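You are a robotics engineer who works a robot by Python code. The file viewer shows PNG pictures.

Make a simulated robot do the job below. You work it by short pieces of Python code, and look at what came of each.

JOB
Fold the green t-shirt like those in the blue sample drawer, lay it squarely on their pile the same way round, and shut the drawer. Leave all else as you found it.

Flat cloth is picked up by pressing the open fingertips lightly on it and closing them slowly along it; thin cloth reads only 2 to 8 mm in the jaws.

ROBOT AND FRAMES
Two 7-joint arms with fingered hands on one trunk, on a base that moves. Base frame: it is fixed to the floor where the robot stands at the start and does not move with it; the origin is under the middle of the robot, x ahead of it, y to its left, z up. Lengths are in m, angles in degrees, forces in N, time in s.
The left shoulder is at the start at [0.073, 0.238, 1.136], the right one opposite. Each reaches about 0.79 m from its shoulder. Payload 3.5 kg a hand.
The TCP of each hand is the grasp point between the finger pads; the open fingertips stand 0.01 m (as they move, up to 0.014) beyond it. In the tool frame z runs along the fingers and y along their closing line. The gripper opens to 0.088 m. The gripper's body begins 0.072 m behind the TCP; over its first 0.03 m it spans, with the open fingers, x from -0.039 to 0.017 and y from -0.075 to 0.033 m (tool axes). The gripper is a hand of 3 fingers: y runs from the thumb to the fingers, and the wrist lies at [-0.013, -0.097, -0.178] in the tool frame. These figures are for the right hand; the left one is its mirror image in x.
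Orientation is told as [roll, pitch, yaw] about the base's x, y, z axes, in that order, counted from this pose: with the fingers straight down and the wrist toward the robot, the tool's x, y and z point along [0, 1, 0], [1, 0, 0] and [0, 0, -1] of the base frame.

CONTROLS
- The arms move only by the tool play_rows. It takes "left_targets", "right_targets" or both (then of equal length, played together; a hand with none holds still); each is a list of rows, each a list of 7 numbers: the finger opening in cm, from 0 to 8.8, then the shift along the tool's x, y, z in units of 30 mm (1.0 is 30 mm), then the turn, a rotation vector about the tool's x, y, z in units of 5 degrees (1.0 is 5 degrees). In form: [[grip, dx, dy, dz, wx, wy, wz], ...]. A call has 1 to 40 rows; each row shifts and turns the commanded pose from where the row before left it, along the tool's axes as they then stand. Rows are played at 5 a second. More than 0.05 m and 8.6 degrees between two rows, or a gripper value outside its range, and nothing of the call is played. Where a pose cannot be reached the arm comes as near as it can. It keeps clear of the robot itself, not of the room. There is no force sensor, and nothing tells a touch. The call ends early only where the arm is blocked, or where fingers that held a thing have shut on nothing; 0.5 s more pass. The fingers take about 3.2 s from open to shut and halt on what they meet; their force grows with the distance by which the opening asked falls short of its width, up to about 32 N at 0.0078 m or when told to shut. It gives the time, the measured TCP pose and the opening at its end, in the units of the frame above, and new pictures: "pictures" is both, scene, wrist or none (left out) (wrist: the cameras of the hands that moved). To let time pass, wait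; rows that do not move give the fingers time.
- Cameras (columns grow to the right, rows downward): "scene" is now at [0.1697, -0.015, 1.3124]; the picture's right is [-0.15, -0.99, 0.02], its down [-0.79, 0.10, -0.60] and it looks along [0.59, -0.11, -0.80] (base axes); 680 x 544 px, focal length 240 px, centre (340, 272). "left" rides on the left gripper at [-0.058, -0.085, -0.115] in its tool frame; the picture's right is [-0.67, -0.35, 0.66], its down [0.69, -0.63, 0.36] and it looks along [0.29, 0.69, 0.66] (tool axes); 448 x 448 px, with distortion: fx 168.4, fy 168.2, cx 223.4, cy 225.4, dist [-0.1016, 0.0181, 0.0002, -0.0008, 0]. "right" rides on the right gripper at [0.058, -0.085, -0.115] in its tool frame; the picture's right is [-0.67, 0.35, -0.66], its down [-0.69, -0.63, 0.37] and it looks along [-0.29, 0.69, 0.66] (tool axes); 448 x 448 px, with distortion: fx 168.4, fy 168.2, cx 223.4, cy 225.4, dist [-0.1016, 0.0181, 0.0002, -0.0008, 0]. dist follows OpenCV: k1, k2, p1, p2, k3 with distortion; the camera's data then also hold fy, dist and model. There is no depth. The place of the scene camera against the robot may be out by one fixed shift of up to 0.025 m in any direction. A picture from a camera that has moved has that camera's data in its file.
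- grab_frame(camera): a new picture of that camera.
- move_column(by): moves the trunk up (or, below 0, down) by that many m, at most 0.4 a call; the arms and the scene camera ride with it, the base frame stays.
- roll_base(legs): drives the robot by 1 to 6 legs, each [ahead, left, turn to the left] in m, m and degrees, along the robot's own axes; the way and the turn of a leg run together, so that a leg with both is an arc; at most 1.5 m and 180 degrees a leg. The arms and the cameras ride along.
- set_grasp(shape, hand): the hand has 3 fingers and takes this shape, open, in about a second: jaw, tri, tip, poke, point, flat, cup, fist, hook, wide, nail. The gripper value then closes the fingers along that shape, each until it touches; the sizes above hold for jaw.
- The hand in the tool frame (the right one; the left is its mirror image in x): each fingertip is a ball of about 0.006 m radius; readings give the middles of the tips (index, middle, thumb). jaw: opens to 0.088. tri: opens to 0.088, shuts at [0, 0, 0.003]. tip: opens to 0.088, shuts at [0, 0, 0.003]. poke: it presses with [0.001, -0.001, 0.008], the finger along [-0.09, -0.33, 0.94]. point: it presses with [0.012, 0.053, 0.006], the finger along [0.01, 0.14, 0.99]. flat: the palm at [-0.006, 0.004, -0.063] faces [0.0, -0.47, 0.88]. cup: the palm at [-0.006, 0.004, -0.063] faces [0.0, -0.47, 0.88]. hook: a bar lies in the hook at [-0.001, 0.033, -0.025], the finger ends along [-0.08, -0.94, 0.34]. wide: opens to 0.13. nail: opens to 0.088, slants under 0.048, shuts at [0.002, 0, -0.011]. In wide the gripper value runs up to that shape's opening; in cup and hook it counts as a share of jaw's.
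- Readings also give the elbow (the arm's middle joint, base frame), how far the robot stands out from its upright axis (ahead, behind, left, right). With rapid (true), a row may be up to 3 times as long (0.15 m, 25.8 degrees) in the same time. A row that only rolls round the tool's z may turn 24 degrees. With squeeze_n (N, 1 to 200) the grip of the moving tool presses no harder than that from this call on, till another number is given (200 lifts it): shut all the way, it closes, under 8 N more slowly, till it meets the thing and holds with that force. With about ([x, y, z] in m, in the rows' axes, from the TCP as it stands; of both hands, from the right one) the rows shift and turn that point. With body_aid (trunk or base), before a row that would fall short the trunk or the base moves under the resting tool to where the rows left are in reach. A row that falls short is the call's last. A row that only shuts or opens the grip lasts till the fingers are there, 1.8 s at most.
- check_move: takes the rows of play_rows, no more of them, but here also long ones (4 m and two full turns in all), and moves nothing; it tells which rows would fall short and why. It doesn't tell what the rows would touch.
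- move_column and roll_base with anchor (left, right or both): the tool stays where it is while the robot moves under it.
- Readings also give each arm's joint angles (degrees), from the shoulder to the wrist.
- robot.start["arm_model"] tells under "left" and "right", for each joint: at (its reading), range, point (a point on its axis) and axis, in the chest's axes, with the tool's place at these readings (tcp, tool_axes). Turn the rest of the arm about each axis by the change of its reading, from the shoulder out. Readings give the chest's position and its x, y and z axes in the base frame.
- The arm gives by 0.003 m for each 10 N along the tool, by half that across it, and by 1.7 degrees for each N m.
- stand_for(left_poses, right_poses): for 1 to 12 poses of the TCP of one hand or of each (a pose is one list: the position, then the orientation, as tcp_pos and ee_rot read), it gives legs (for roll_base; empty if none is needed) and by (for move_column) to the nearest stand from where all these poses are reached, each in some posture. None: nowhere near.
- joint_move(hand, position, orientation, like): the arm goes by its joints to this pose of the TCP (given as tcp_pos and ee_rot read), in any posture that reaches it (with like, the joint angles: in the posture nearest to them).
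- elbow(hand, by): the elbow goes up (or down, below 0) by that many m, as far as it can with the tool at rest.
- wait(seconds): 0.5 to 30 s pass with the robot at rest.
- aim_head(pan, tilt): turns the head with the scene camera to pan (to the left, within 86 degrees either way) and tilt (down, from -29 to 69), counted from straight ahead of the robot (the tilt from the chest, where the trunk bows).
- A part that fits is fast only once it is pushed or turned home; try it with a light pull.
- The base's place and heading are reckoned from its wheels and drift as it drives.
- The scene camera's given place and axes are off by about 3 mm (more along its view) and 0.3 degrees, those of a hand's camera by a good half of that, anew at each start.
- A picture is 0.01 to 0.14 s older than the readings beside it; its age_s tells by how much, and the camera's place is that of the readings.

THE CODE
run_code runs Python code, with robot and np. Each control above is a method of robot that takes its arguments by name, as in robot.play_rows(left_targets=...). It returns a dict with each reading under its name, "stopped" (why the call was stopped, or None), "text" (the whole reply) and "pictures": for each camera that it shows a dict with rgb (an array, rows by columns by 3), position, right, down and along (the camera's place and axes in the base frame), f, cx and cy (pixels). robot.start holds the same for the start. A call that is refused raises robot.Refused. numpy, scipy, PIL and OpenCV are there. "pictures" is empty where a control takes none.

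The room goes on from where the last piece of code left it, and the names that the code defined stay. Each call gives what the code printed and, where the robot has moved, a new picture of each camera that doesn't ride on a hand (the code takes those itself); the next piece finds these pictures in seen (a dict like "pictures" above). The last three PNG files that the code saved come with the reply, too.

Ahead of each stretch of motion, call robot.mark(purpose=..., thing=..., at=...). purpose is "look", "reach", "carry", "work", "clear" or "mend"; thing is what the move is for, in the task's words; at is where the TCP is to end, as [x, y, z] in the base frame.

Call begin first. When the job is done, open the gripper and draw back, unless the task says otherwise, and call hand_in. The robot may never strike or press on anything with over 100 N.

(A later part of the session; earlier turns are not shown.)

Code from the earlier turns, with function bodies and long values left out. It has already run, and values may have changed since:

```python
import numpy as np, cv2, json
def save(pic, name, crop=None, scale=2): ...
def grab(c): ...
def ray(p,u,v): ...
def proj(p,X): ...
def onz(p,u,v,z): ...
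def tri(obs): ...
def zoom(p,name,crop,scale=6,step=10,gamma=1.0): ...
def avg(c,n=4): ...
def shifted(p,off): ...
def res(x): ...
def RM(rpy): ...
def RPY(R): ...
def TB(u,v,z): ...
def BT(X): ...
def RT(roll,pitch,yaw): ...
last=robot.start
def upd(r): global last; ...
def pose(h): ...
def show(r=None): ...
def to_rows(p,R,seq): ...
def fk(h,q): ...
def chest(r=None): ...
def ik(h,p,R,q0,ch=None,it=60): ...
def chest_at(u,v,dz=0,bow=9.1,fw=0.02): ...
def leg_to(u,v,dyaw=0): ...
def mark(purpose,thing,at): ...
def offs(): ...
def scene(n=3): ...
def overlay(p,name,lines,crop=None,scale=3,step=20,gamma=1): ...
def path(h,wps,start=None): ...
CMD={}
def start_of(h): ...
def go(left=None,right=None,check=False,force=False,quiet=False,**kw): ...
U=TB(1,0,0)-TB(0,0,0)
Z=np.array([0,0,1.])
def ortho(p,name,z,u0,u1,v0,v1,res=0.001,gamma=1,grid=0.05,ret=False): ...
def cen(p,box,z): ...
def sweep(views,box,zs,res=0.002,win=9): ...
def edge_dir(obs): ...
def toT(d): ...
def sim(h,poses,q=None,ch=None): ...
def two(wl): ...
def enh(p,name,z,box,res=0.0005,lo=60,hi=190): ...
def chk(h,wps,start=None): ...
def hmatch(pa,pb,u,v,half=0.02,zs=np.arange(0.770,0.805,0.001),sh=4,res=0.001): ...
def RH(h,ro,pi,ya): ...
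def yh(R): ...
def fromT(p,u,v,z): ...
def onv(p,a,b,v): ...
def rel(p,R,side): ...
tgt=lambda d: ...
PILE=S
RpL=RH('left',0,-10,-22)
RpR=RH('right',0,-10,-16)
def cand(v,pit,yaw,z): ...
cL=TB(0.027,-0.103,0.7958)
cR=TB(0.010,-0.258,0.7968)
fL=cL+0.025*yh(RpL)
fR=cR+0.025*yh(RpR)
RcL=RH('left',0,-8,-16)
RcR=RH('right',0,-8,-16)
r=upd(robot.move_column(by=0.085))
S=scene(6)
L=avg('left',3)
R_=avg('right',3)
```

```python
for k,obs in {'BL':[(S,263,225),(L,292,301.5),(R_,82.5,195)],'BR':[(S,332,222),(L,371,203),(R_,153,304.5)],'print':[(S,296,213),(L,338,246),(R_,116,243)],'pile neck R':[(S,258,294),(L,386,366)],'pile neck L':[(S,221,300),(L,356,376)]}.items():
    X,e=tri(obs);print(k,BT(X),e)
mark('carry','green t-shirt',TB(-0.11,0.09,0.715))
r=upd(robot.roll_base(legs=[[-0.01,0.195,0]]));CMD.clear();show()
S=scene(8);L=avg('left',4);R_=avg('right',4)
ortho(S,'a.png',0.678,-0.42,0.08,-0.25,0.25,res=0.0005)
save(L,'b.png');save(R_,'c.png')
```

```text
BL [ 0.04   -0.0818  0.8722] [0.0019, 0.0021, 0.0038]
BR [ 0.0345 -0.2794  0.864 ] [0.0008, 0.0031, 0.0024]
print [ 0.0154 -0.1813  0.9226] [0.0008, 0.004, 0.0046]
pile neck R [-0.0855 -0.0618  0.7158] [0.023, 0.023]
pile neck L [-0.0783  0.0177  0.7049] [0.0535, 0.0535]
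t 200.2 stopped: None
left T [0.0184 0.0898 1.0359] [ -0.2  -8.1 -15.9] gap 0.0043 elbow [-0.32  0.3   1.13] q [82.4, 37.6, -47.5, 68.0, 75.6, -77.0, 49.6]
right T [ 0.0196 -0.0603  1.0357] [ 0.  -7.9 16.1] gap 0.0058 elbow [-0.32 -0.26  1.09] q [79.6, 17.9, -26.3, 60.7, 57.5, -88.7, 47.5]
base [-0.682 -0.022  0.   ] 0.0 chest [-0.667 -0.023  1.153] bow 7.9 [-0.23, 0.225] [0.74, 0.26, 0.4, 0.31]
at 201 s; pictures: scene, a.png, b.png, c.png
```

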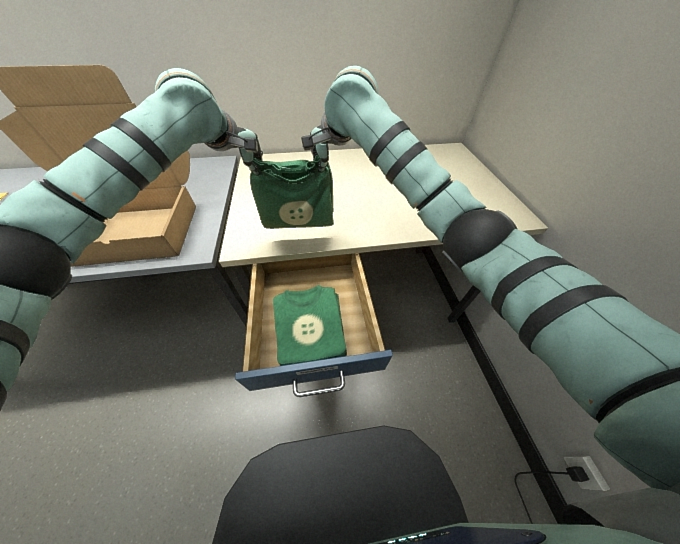

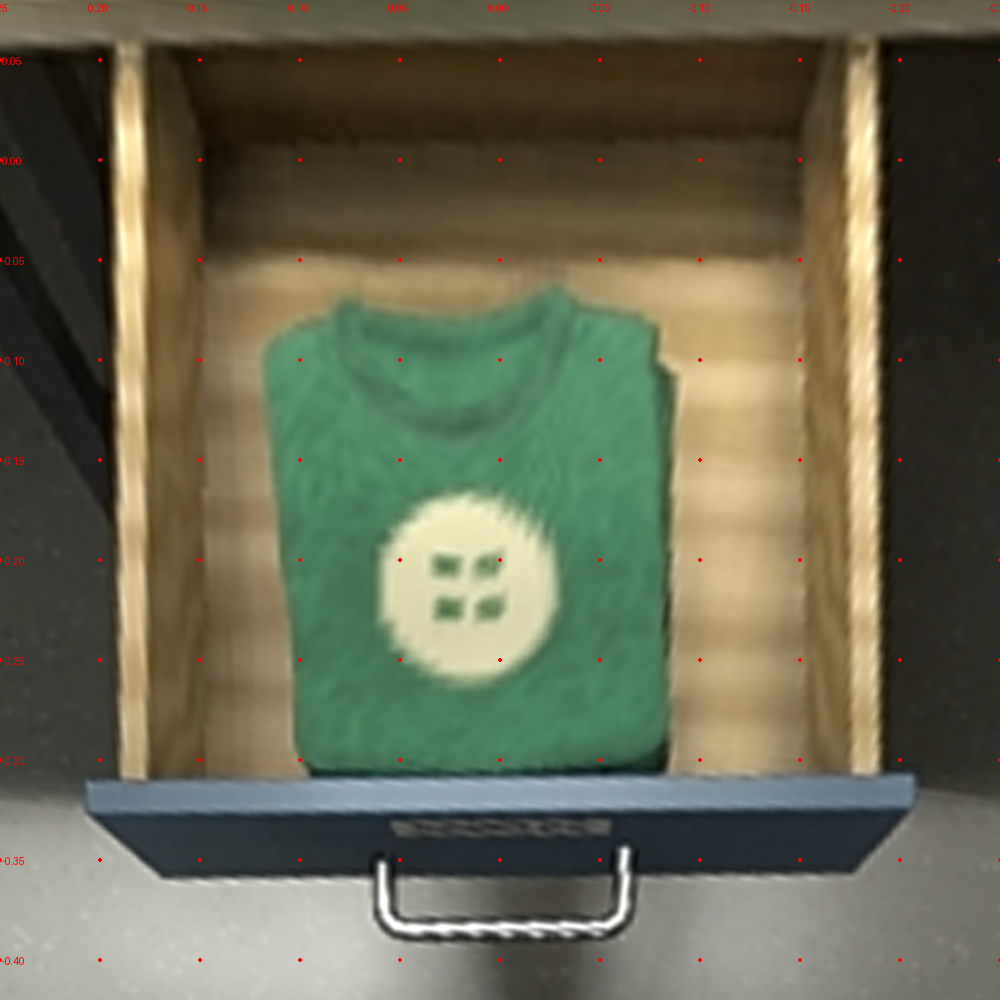

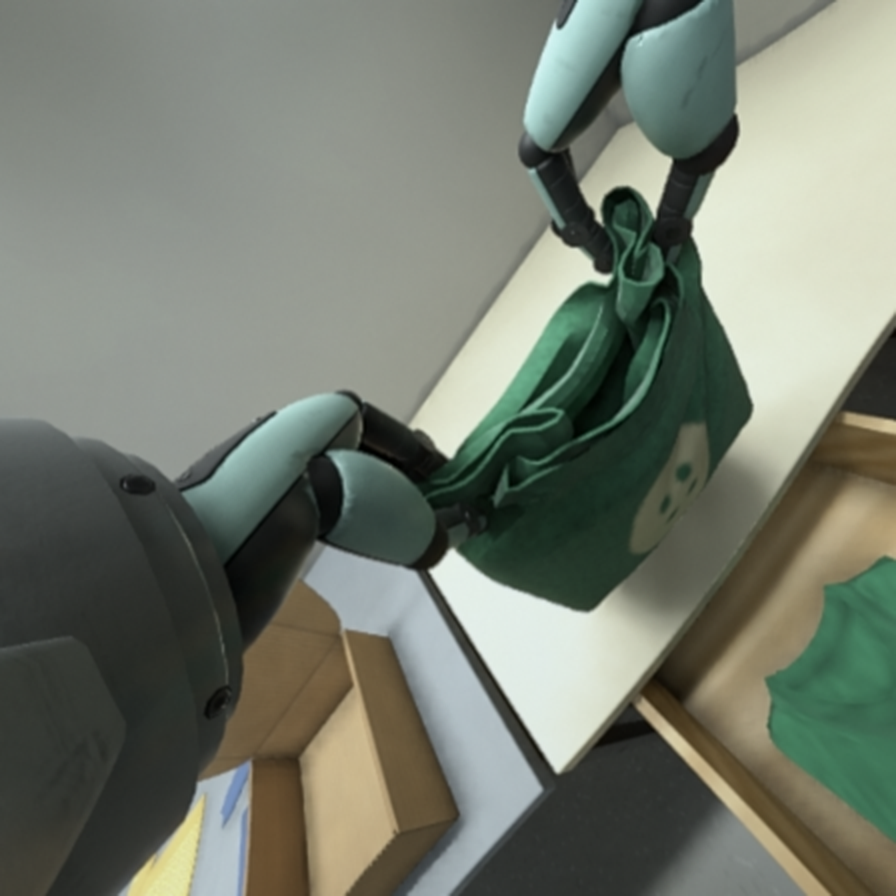

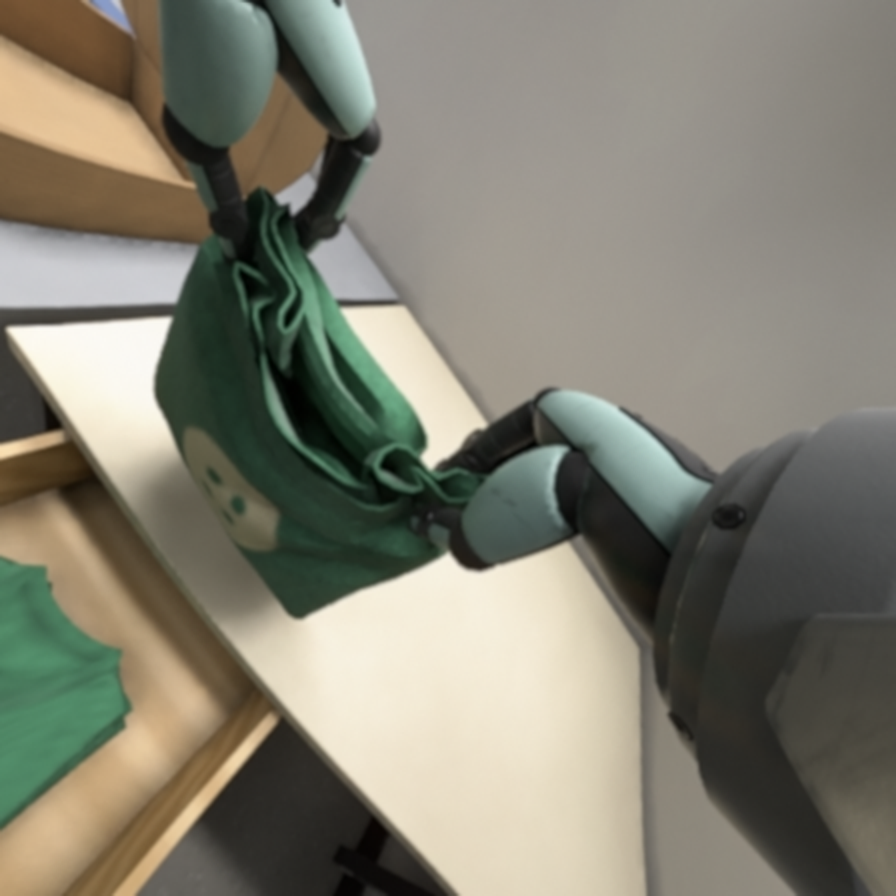

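```python
def pair(u,vc,z,pit,n,g=0,half=0.075,tilt=2.5):
    du=half*np.radians(tilt)
    return (TB(u-du,vc+half,z),RT(0,pit,-16+tilt),g,n),(TB(u+du,vc-half,z),RT(0,pit,16+tilt),g,n)
def gop(ws,**kw): return go(left=[w[0] for w in ws],right=[w[1] for w in ws],**kw)
A1=[pair(-0.02,0.014,1.03,-7,2),pair(-0.15,0.012,0.995,-2,5),pair(-0.27,0.009,0.94,4,5),pair(-0.298,0.008,0.90,6,4)]
A2=[pair(-0.298,0.008,0.872,6,2),pair(-0.275,0.009,0.855,7,2),pair(-0.22,0.012,0.818,9,3),pair(-0.16,0.015,0.768,11,3),pair(-0.118,0.018,0.718,12,4)]
gop(A1+A2,check=True)
r=gop(A1)
if r:
    r=upd(robot.wait(seconds=0.8))
    S=scene(6);L=avg('left',3);R_=avg('right',3)
    save(L,'b.png');save(R_,'c.png');zoom(S,'a.png',(210,240,420,420),5,gamma=.8)
```

```text
left_targets 30 max step 0.03 1.3
right_targets 30 max step 0.03 1.3
every row is in reach
left fingertips at the last pose, as now bent (base frame): [[0.622, 0.126, 0.712], [0.626, 0.138, 0.713], [0.611, 0.133, 0.718]]
right fingertips at the last pose, as now bent (base frame): [[0.602, -0.009, 0.713], [0.605, -0.021, 0.713], [0.59, -0.014, 0.719]]
left_targets 16 max step 0.03 1.3
right_targets 16 max step 0.03 1.3
{"left joints allow a turn about the tool's z of": [160.0, -30.0], "right joints allow a turn about the tool's z of": [10.0, -160.0]}
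t 205.4 stopped: None
left T [-0.3006  0.0807  0.9003] [  0.2   6.  -13.4] gap 0.004 elbow [-0.39  0.4   1.07] q [63.1, 54.1, -63.8, 137.4, 76.8, -108.1, 112.9]
right T [-0.2959 -0.0688  0.8997] [ 0.2  6.2 18.6] gap 0.005 elbow [-0.42 -0.35  0.94] q [43.8, 25.2, -42.3, 129.8, 78.9, -138.7, 104.1]
base [-0.682 -0.022  0.   ] 0.0 chest [-0.669 -0.025  1.153] bow 7.9 [-0.23, 0.225] [0.43, 0.26, 0.48, 0.39]
at 207 s; pictures: scene, b.png, c.png, a.png
```

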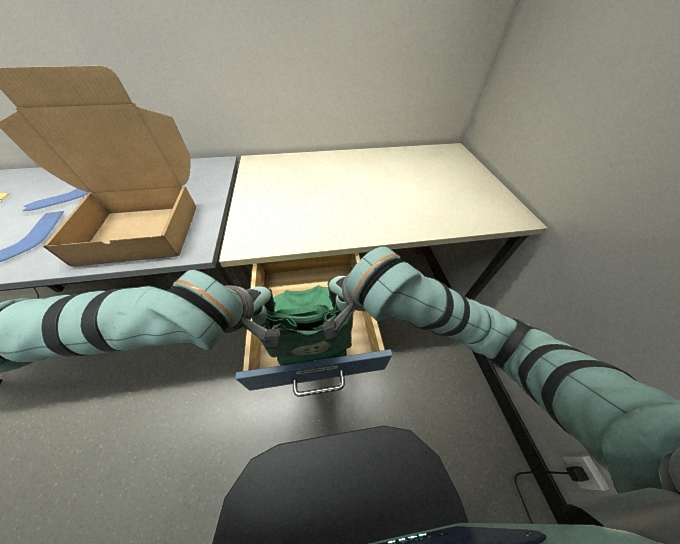

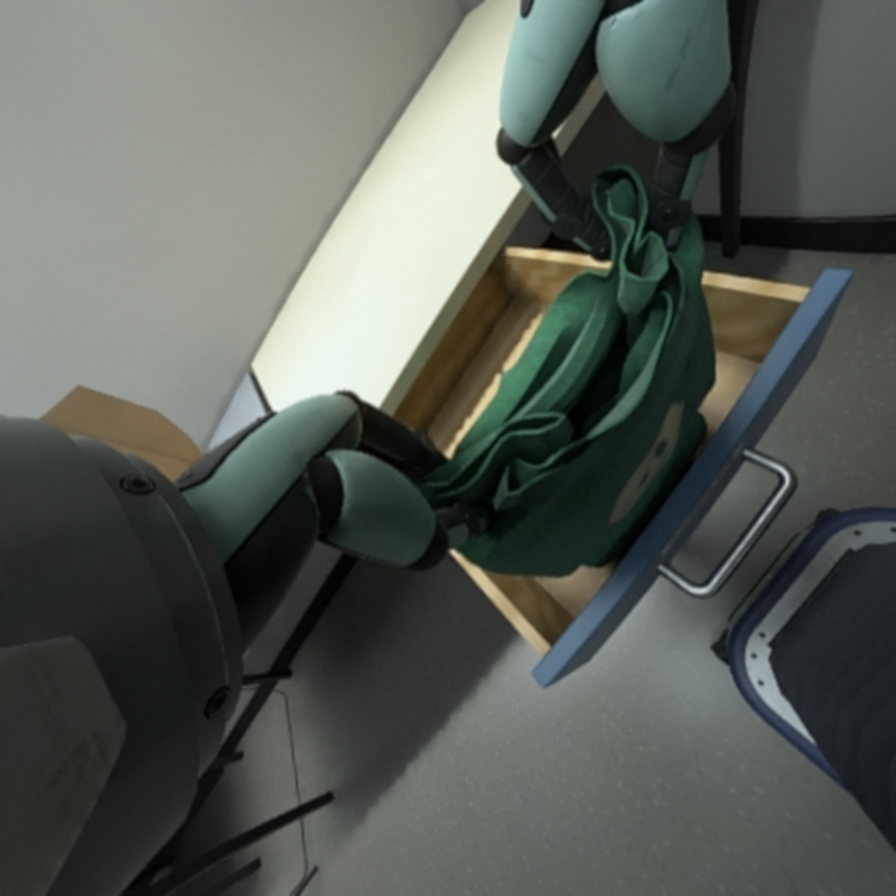

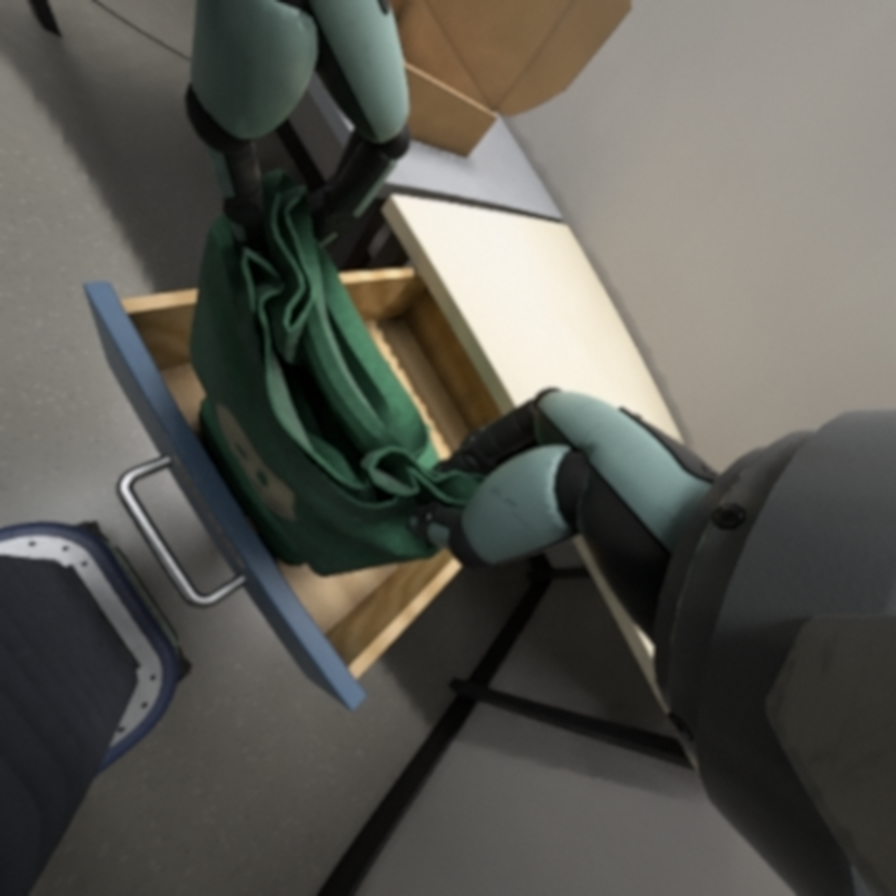

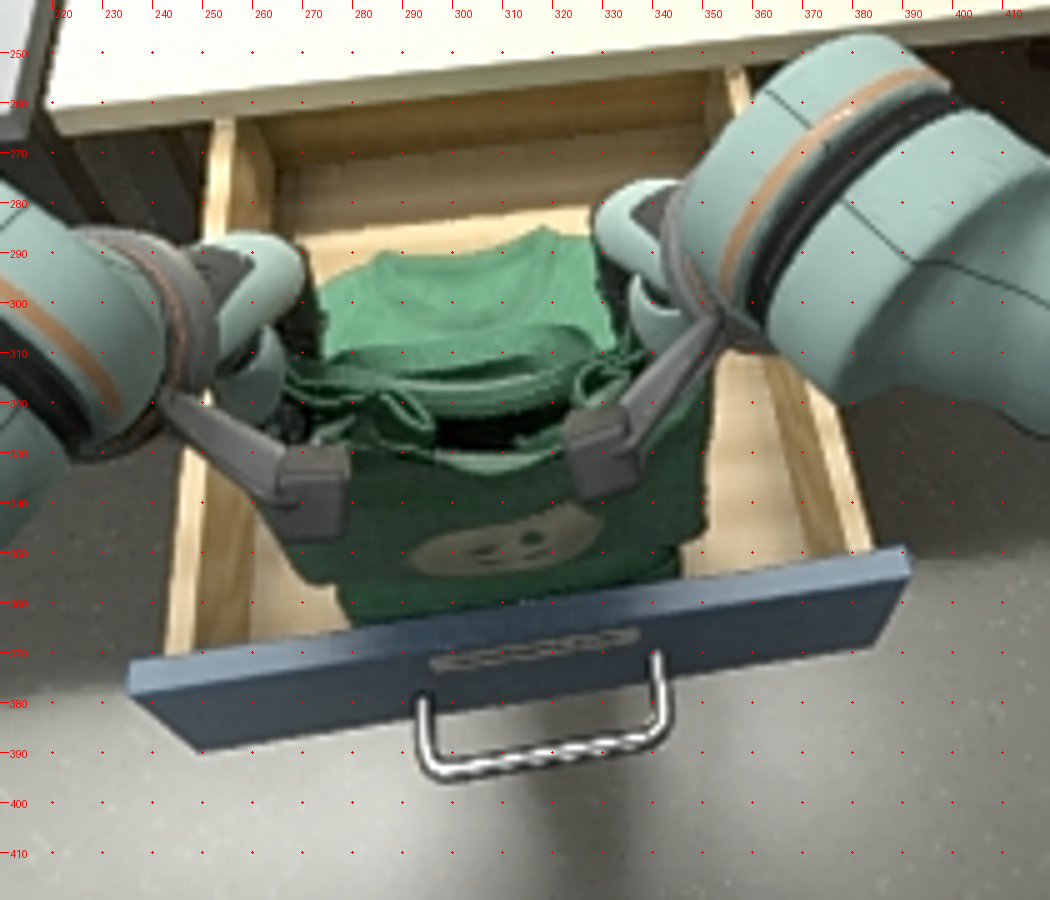

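```python
import inspect
show()
p=scene(3)
save(p['rgb'],'now.png') if False else None
from PIL import Image
Image.fromarray(np.clip(p['rgb'],0,255).astype(np.uint8)).resize((1360,1088)).save('now.png')
```

```text
t 206.3 stopped: None
left T [-0.3006  0.0808  0.9003] [  0.2   6.  -13.4] gap 0.004 elbow [-0.39  0.4   1.07] q [63.1, 54.1, -63.8, 137.5, 76.7, -108.1, 113.0]
right T [-0.296  -0.0688  0.8997] [ 0.2  6.2 18.6] gap 0.005 elbow [-0.42 -0.35  0.94] q [43.8, 25.2, -42.3, 129.8, 78.9, -138.7, 104.1]
base [-0.682 -0.022  0.   ] 0.0 chest [-0.669 -0.025  1.153] bow 7.9 [-0.23, 0.225] [0.43, 0.26, 0.48, 0.39]
at 207 s; pictures: now.png
```

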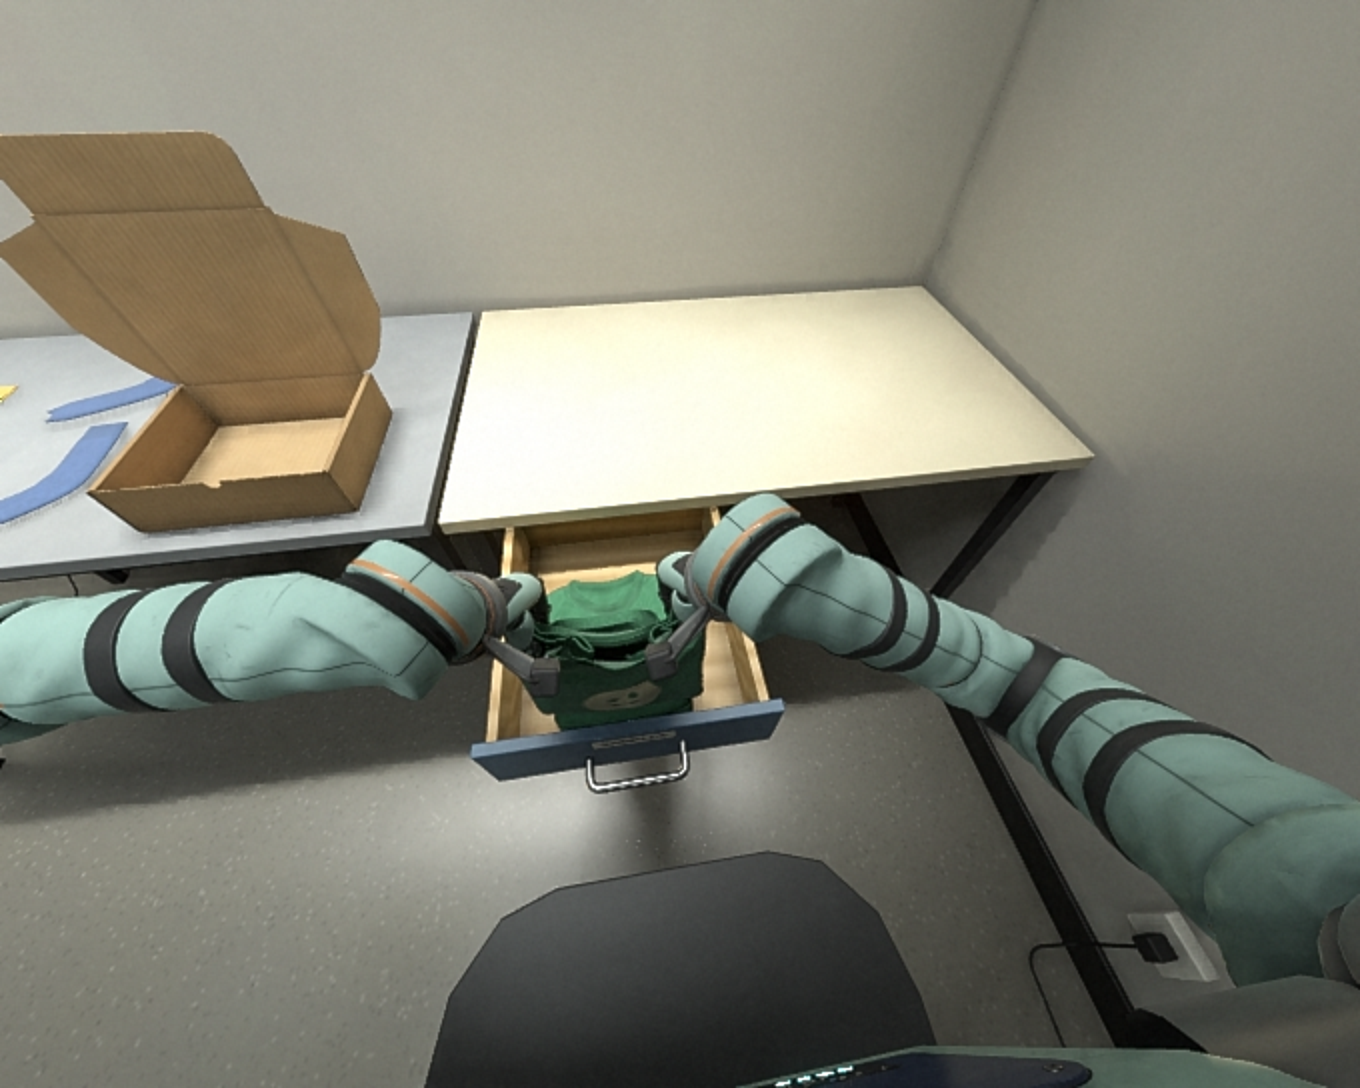

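```python
mark('carry','green t-shirt',(A2[-1][0][0]+A2[-1][1][0])/2)
r=gop(A2[:4])
p=scene(4); pl=avg('left',3); pr=avg('right',3)
ortho(p,'o.png',0.69,-0.40,0.02,-0.22,0.22,res=0.0005,gamma=0.7)
Image.fromarray(np.hstack([pl['rgb'],pr['rgb']])).resize((1792,896),Image.BICUBIC).save('w.png')
```

```text
left_targets 10 max step 0.027 0.7
right_targets 10 max step 0.027 0.7
{"left joints allow a turn about the tool's z of": [110.0, -80.0], "right joints allow a turn about the tool's z of": [70.0, -90.0]}
t 209.0 stopped: None
left T [-0.163   0.0871  0.7673] [  0.   10.9 -13.7] gap 0.004 elbow [-0.38  0.35  1.02] q [58.0, 40.6, -65.2, 92.6, 63.2, -76.8, 74.9]
right T [-0.1568 -0.062   0.768 ] [-0.1 10.8 18.7] gap 0.0043 elbow [-0.4  -0.31  0.95] q [48.7, 20.1, -44.9, 84.2, 54.5, -90.9, 62.5]
base [-0.682 -0.022  0.   ] 0.0 chest [-0.667 -0.025  1.153] bow 7.9 [-0.23, 0.225] [0.58, 0.26, 0.44, 0.36]
at 214 s; pictures: scene, o.png, w.png
```

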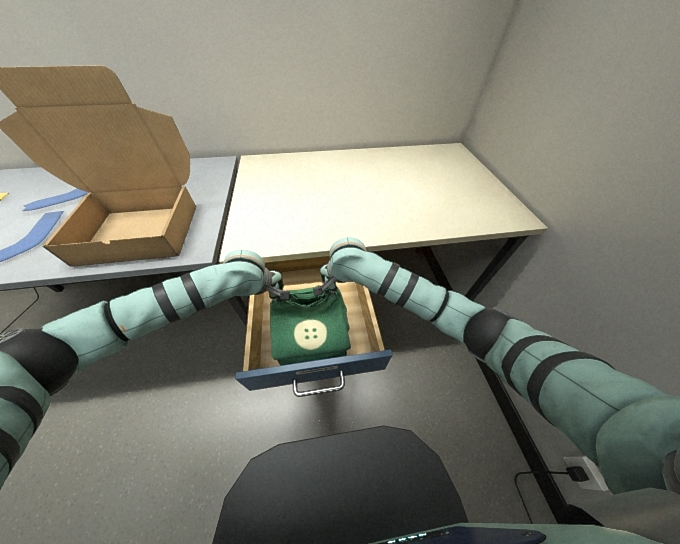

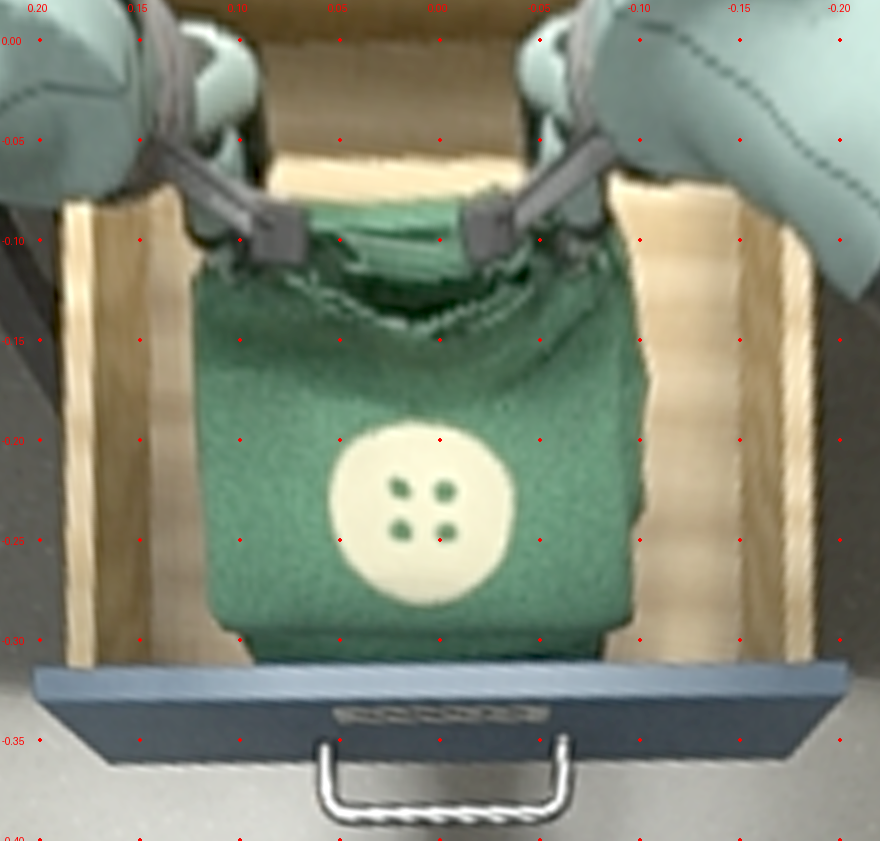

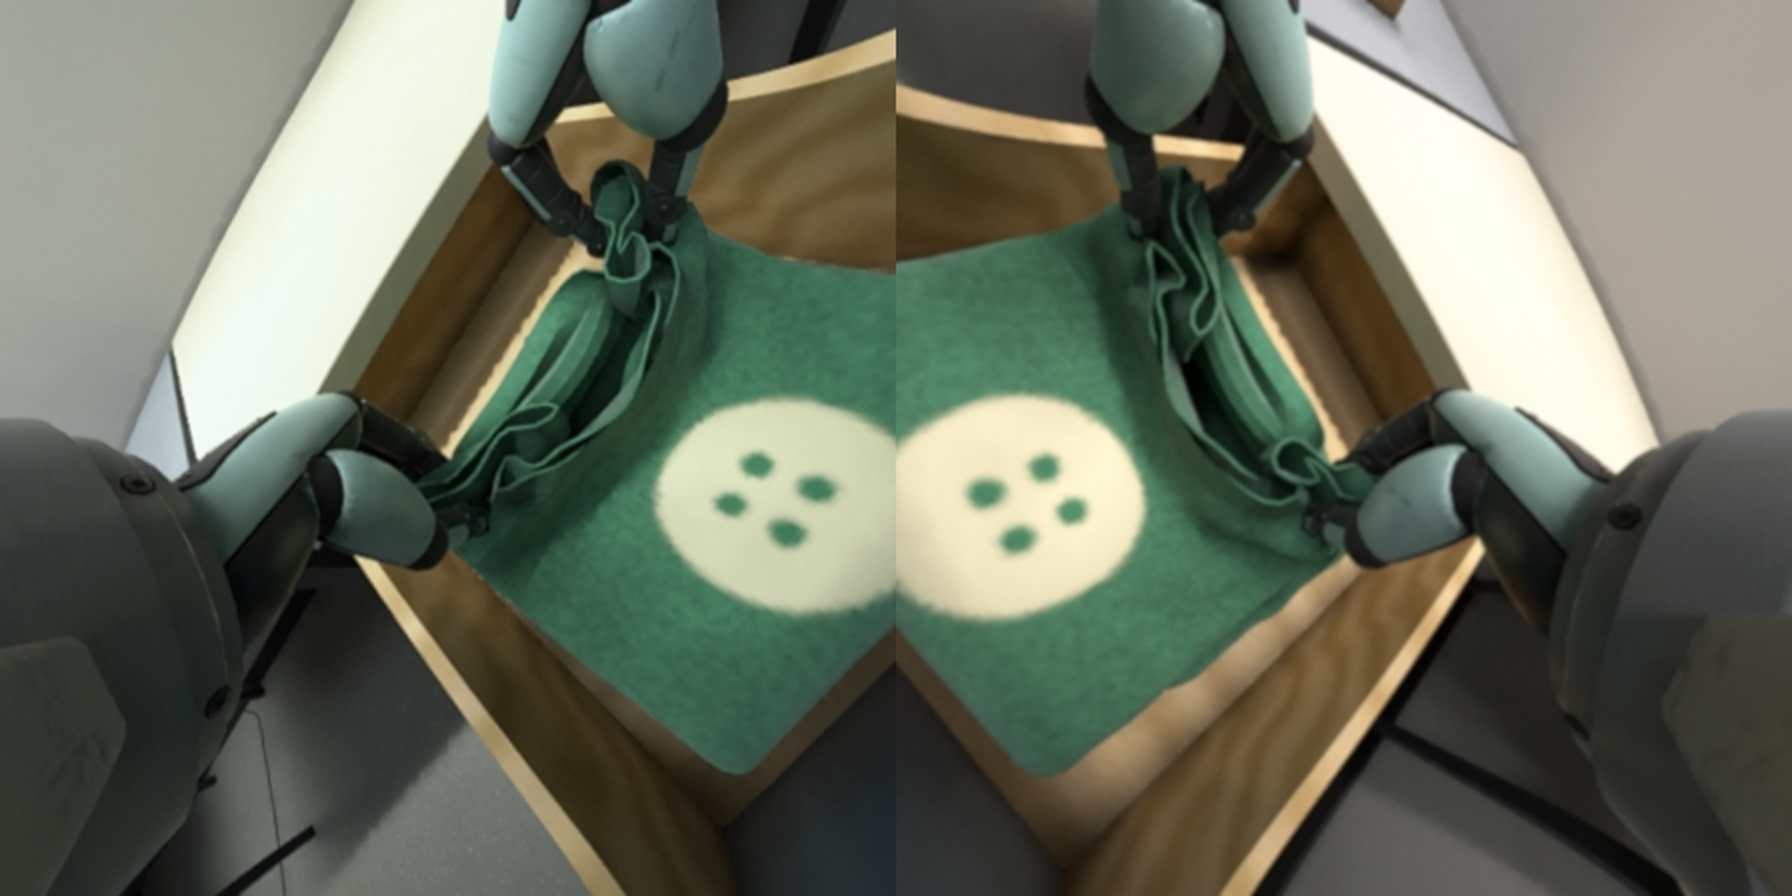

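```python
show()
p=scene(4); pl=avg('left',3); pr=avg('right',3)
zoom(p,'s.png',(255,270,375,380),scale=8,step=10,gamma=0.8)
zoom(pl,'l.png',(240,60,448,410),scale=3,step=20)
zoom(pr,'r.png',(0,60,240,410),scale=3,step=20)
```

```text
t 209.0 stopped: None
left T [-0.163   0.0871  0.7673] [  0.   10.9 -13.7] gap 0.004 elbow [-0.38  0.35  1.02] q [58.0, 40.6, -65.2, 92.6, 63.2, -76.8, 74.9]
right T [-0.1568 -0.062   0.768 ] [-0.1 10.8 18.7] gap 0.0043 elbow [-0.4  -0.31  0.95] q [48.7, 20.1, -44.9, 84.2, 54.5, -90.9, 62.5]
base [-0.682 -0.022  0.   ] 0.0 chest [-0.667 -0.025  1.153] bow 7.9 [-0.23, 0.225] [0.58, 0.26, 0.44, 0.36]
at 214 s; pictures: s.png, l.png, r.png
```

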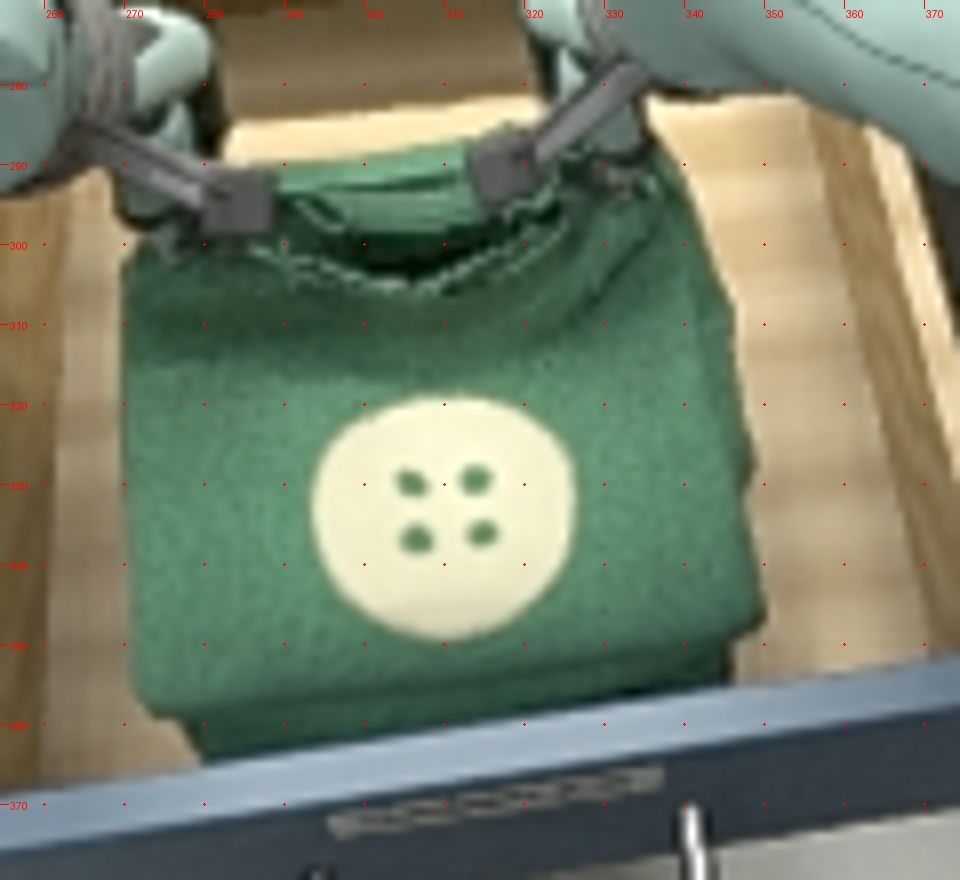

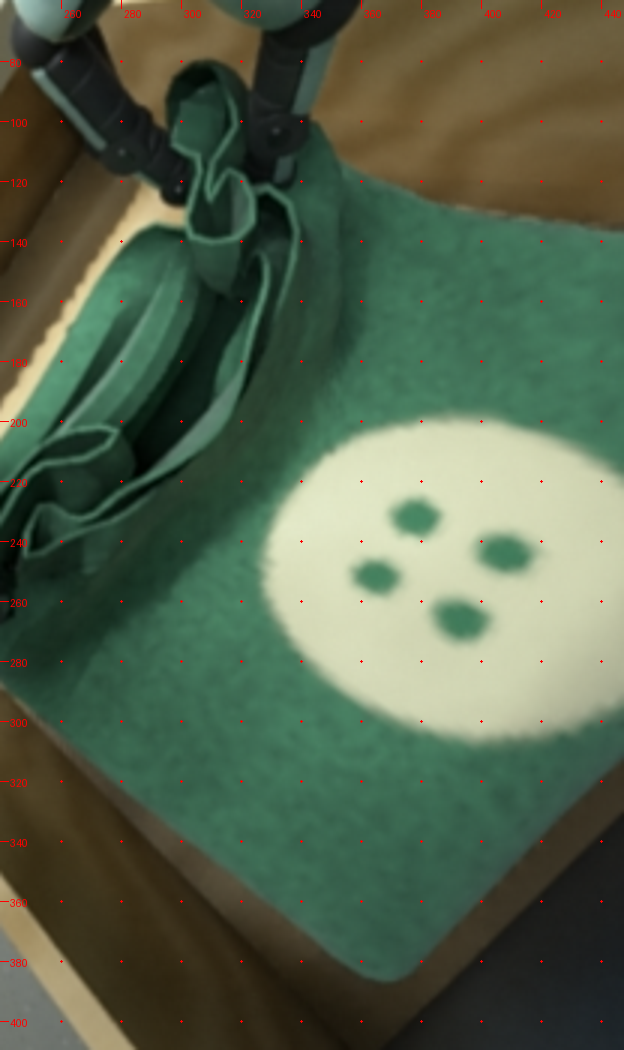

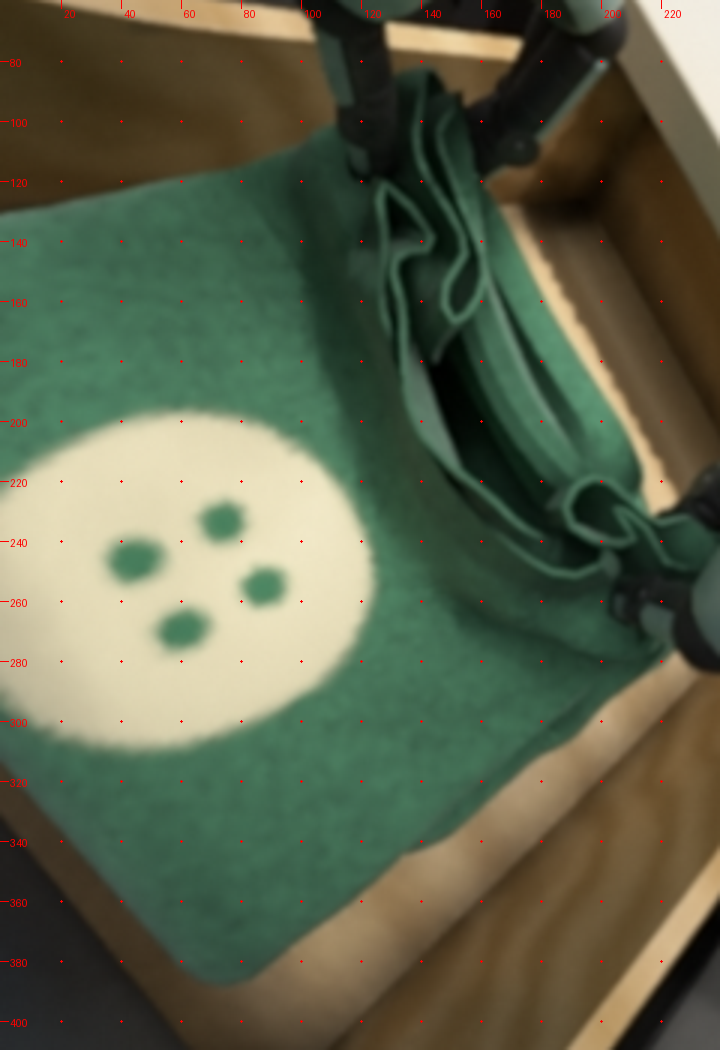

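```python
H=[((306,329.8),(378,231.5),(87.5,255)),((314,329.3),(365,252),(73.5,233.5)),((306.5,336.8),(408,244),(60.5,269)),((314.7,336),(393,266.5),(44.5,246))]
for s,l,r_ in H:
    X,e=tri([(p,*s),(pl,*l),(pr,*r_)]);print(BT(X).round(4),e)
X,e=tri([(p,349,347),(pl,368,386)]);print('right fold corner',BT(X).round(4),e)
X,e=tri([(p,273,358),(pr,73,387)]);print('left fold corner',BT(X).round(4),e)
print(PILE if np.size(PILE)<50 else type(PILE))
for z in (0.69,0.70,0.71):
    print(z,[BT(onz(p,*q,z)).round(3) for q in [(273,358),(349,347),(311,353)]])
```

```text
[-0.2388  0.0042  0.7251] [0.0138, 0.0042, 0.0099]
[-0.239   0.0106  0.7189] [0.0138, 0.0081, 0.0061]
[-0.2592  0.0035  0.7268] [0.0143, 0.0048, 0.0099]
[-0.2599  0.0099  0.722 ] [0.0135, 0.0081, 0.0059]
right fold corner [-0.2978 -0.0067  0.8355] [0.0826, 0.0826]
left fold corner [-0.2978  0.0187  0.8445] [0.0785, 0.0785]
{'position': array([ 0.2303, -0.1055,  1.2191]), 'right': array([-0.3151, -0.9483,  0.0382]), 'down': array([-0.8149,  0.2497, -0.523 ]), 'along': array([ 0.4864, -0.1959, -0.8515]), 'f': 239.8, 'cx': 340.0, 'cy': 272.0, 'age_s': 0.122, 'rgb': array([[[160, 157, 144],
        [166, 164, 151],
        [168, 165, 153],
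        ...,
        [137, 135, 123],
        [137, 135, 122],
        [138, 136, 124]],

       [[169, 166, 152],
        [168, 165, 152],
        [168, 164, 152],
        ...,
        [137, 136, 124],
        [138, 136, 124],
        [138, 136, 124]],

       [[170, 165, 153],
        [168, 165, 152],
        [168, 164, 152],
        ...,
        [138, 136, 124],
        [137, 136, 124],
        [137, 135, 124]],

       ...,

       [[113, 112, 103],
        [117, 118, 108],
        [121, 122, 112],
        ...,
        [ 76,  78,  73],
        [ 75,  77,  72],
        [ 75,  78,  72]],

       [[117, 116, 107],
        [123, 123, 113],
        [119, 120, 110],
        ...,
        [ 76,  78,  73],
        [ 75,  77,  72],
        [ 75,  77,  71]],

       [[116, 116, 106],
        [118, 118, 108],
        [114, 114, 105],
        ...,
        [ 76,  77,  72],
        [ 74,  76,  71],
        [ 73,  76,  71]]], shape=(544, 680, 3), dtype=uint8)}
0.69 [array([-0.291,  0.111,  0.69 ]), array([-0.29 , -0.093,  0.69 ]), array([-0.292,  0.011,  0.69 ])]
0.7 [array([-0.295,  0.109,  0.7  ]), array([-0.293, -0.091,  0.7  ]), array([-0.296,  0.01 ,  0.7  ])]
0.71 [array([-0.299,  0.107,  0.71 ]), array([-0.297, -0.09 ,  0.71 ]), array([-0.299,  0.01 ,  0.71 ])]
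at 214 s; pictures: none, as the robot has not moved
```

```python
H=[((306,329.8),(365,252),(73.5,233.5)),((314,329.3),(378,231.5),(87.5,255)),((306.5,336.8),(393,266.5),(44.5,246)),((314.7,336),(408,244),(60.5,269))]
for s,l,r_ in H:
    X,e=tri([(p,*s),(pl,*l),(pr,*r_)]);print(BT(X).round(4),e)
X,e=tri([(p,273,358),(pl,368,386)]);print('left fold corner',BT(X).round(4),e)
X,e=tri([(p,349,347),(pr,73,387)]);print('right fold corner',BT(X).round(4),e)
ortho(PILE,'pile.png',0.678,-0.40,0.02,-0.22,0.22,res=0.0005,gamma=0.7)
ortho(p,'o.png',0.71,-0.40,0.02,-0.22,0.22,res=0.0005,gamma=0.7)
```

```text
[-0.2387  0.0179  0.7197] [0.001, 0.0017, 0.0014]
[-0.2379 -0.0034  0.7154] [0.0007, 0.0013, 0.0011]
[-0.2597  0.0173  0.7222] [0.0011, 0.0017, 0.0017]
[-0.2591 -0.0041  0.7195] [0.0008, 0.0016, 0.0015]
left fold corner [-0.2997  0.1058  0.7127] [0.0002, 0.0002]
right fold corner [-0.2957 -0.0911  0.7063] [0.0004, 0.0004]
at 214 s; pictures: pile.png, o.png
```

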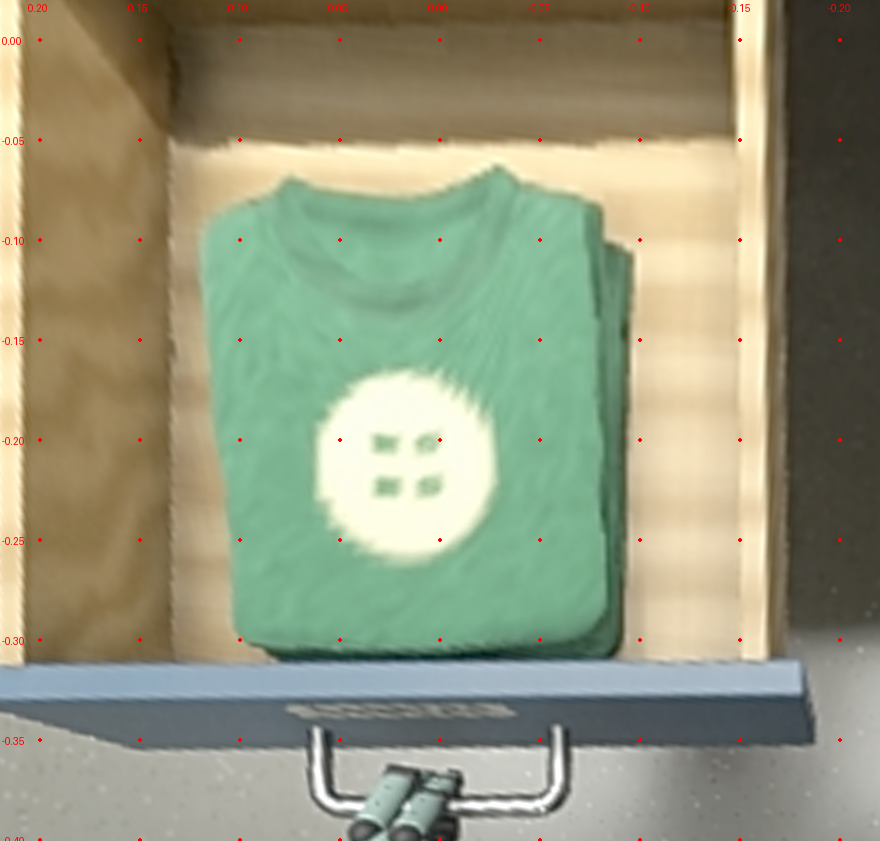

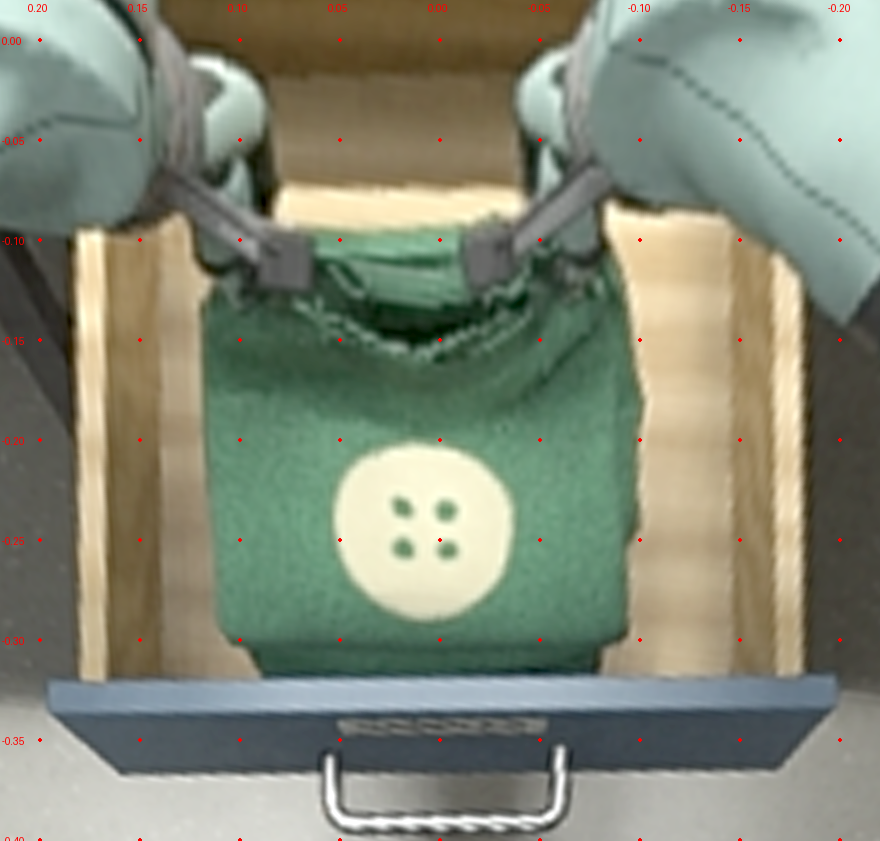

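```python
A3=[pair(-0.138,0.017,0.742,12,2),pair(-0.118,0.019,0.716,12,3)]
mark('carry','green t-shirt',(A3[-1][0][0]+A3[-1][1][0])/2)
r=gop(A3)
p=scene(4); pl=avg('left',3); pr=avg('right',3)
ortho(p,'o.png',0.70,-0.40,0.02,-0.22,0.22,res=0.0005,gamma=0.7)
Image.fromarray(np.hstack([pl['rgb'],pr['rgb']])).resize((1792,896),Image.BICUBIC).save('w.png')
```

```text
left_targets 5 max step 0.019 0.5
right_targets 5 max step 0.019 0.5
{"left joints allow a turn about the tool's z of": [60.0, -80.0], "right joints allow a turn about the tool's z of": [60.0, -50.0]}
t 215.3 stopped: None
left T [-0.1209  0.0917  0.7164] [ -0.1  11.8 -13.7] gap 0.004 elbow [-0.38  0.31  1.  ] q [58.4, 32.6, -65.7, 72.1, 61.9, -65.1, 61.1]
right T [-0.1152 -0.0578  0.7165] [-0.1 12.1 18.5] gap 0.0043 elbow [-0.39 -0.27  0.96] q [54.0, 13.8, -46.4, 60.7, 51.1, -74.3, 49.9]
base [-0.682 -0.022  0.   ] 0.0 chest [-0.668 -0.025  1.153] bow 7.9 [-0.23, 0.225] [0.62, 0.26, 0.4, 0.33]
at 215 s; pictures: scene, o.png, w.png
```

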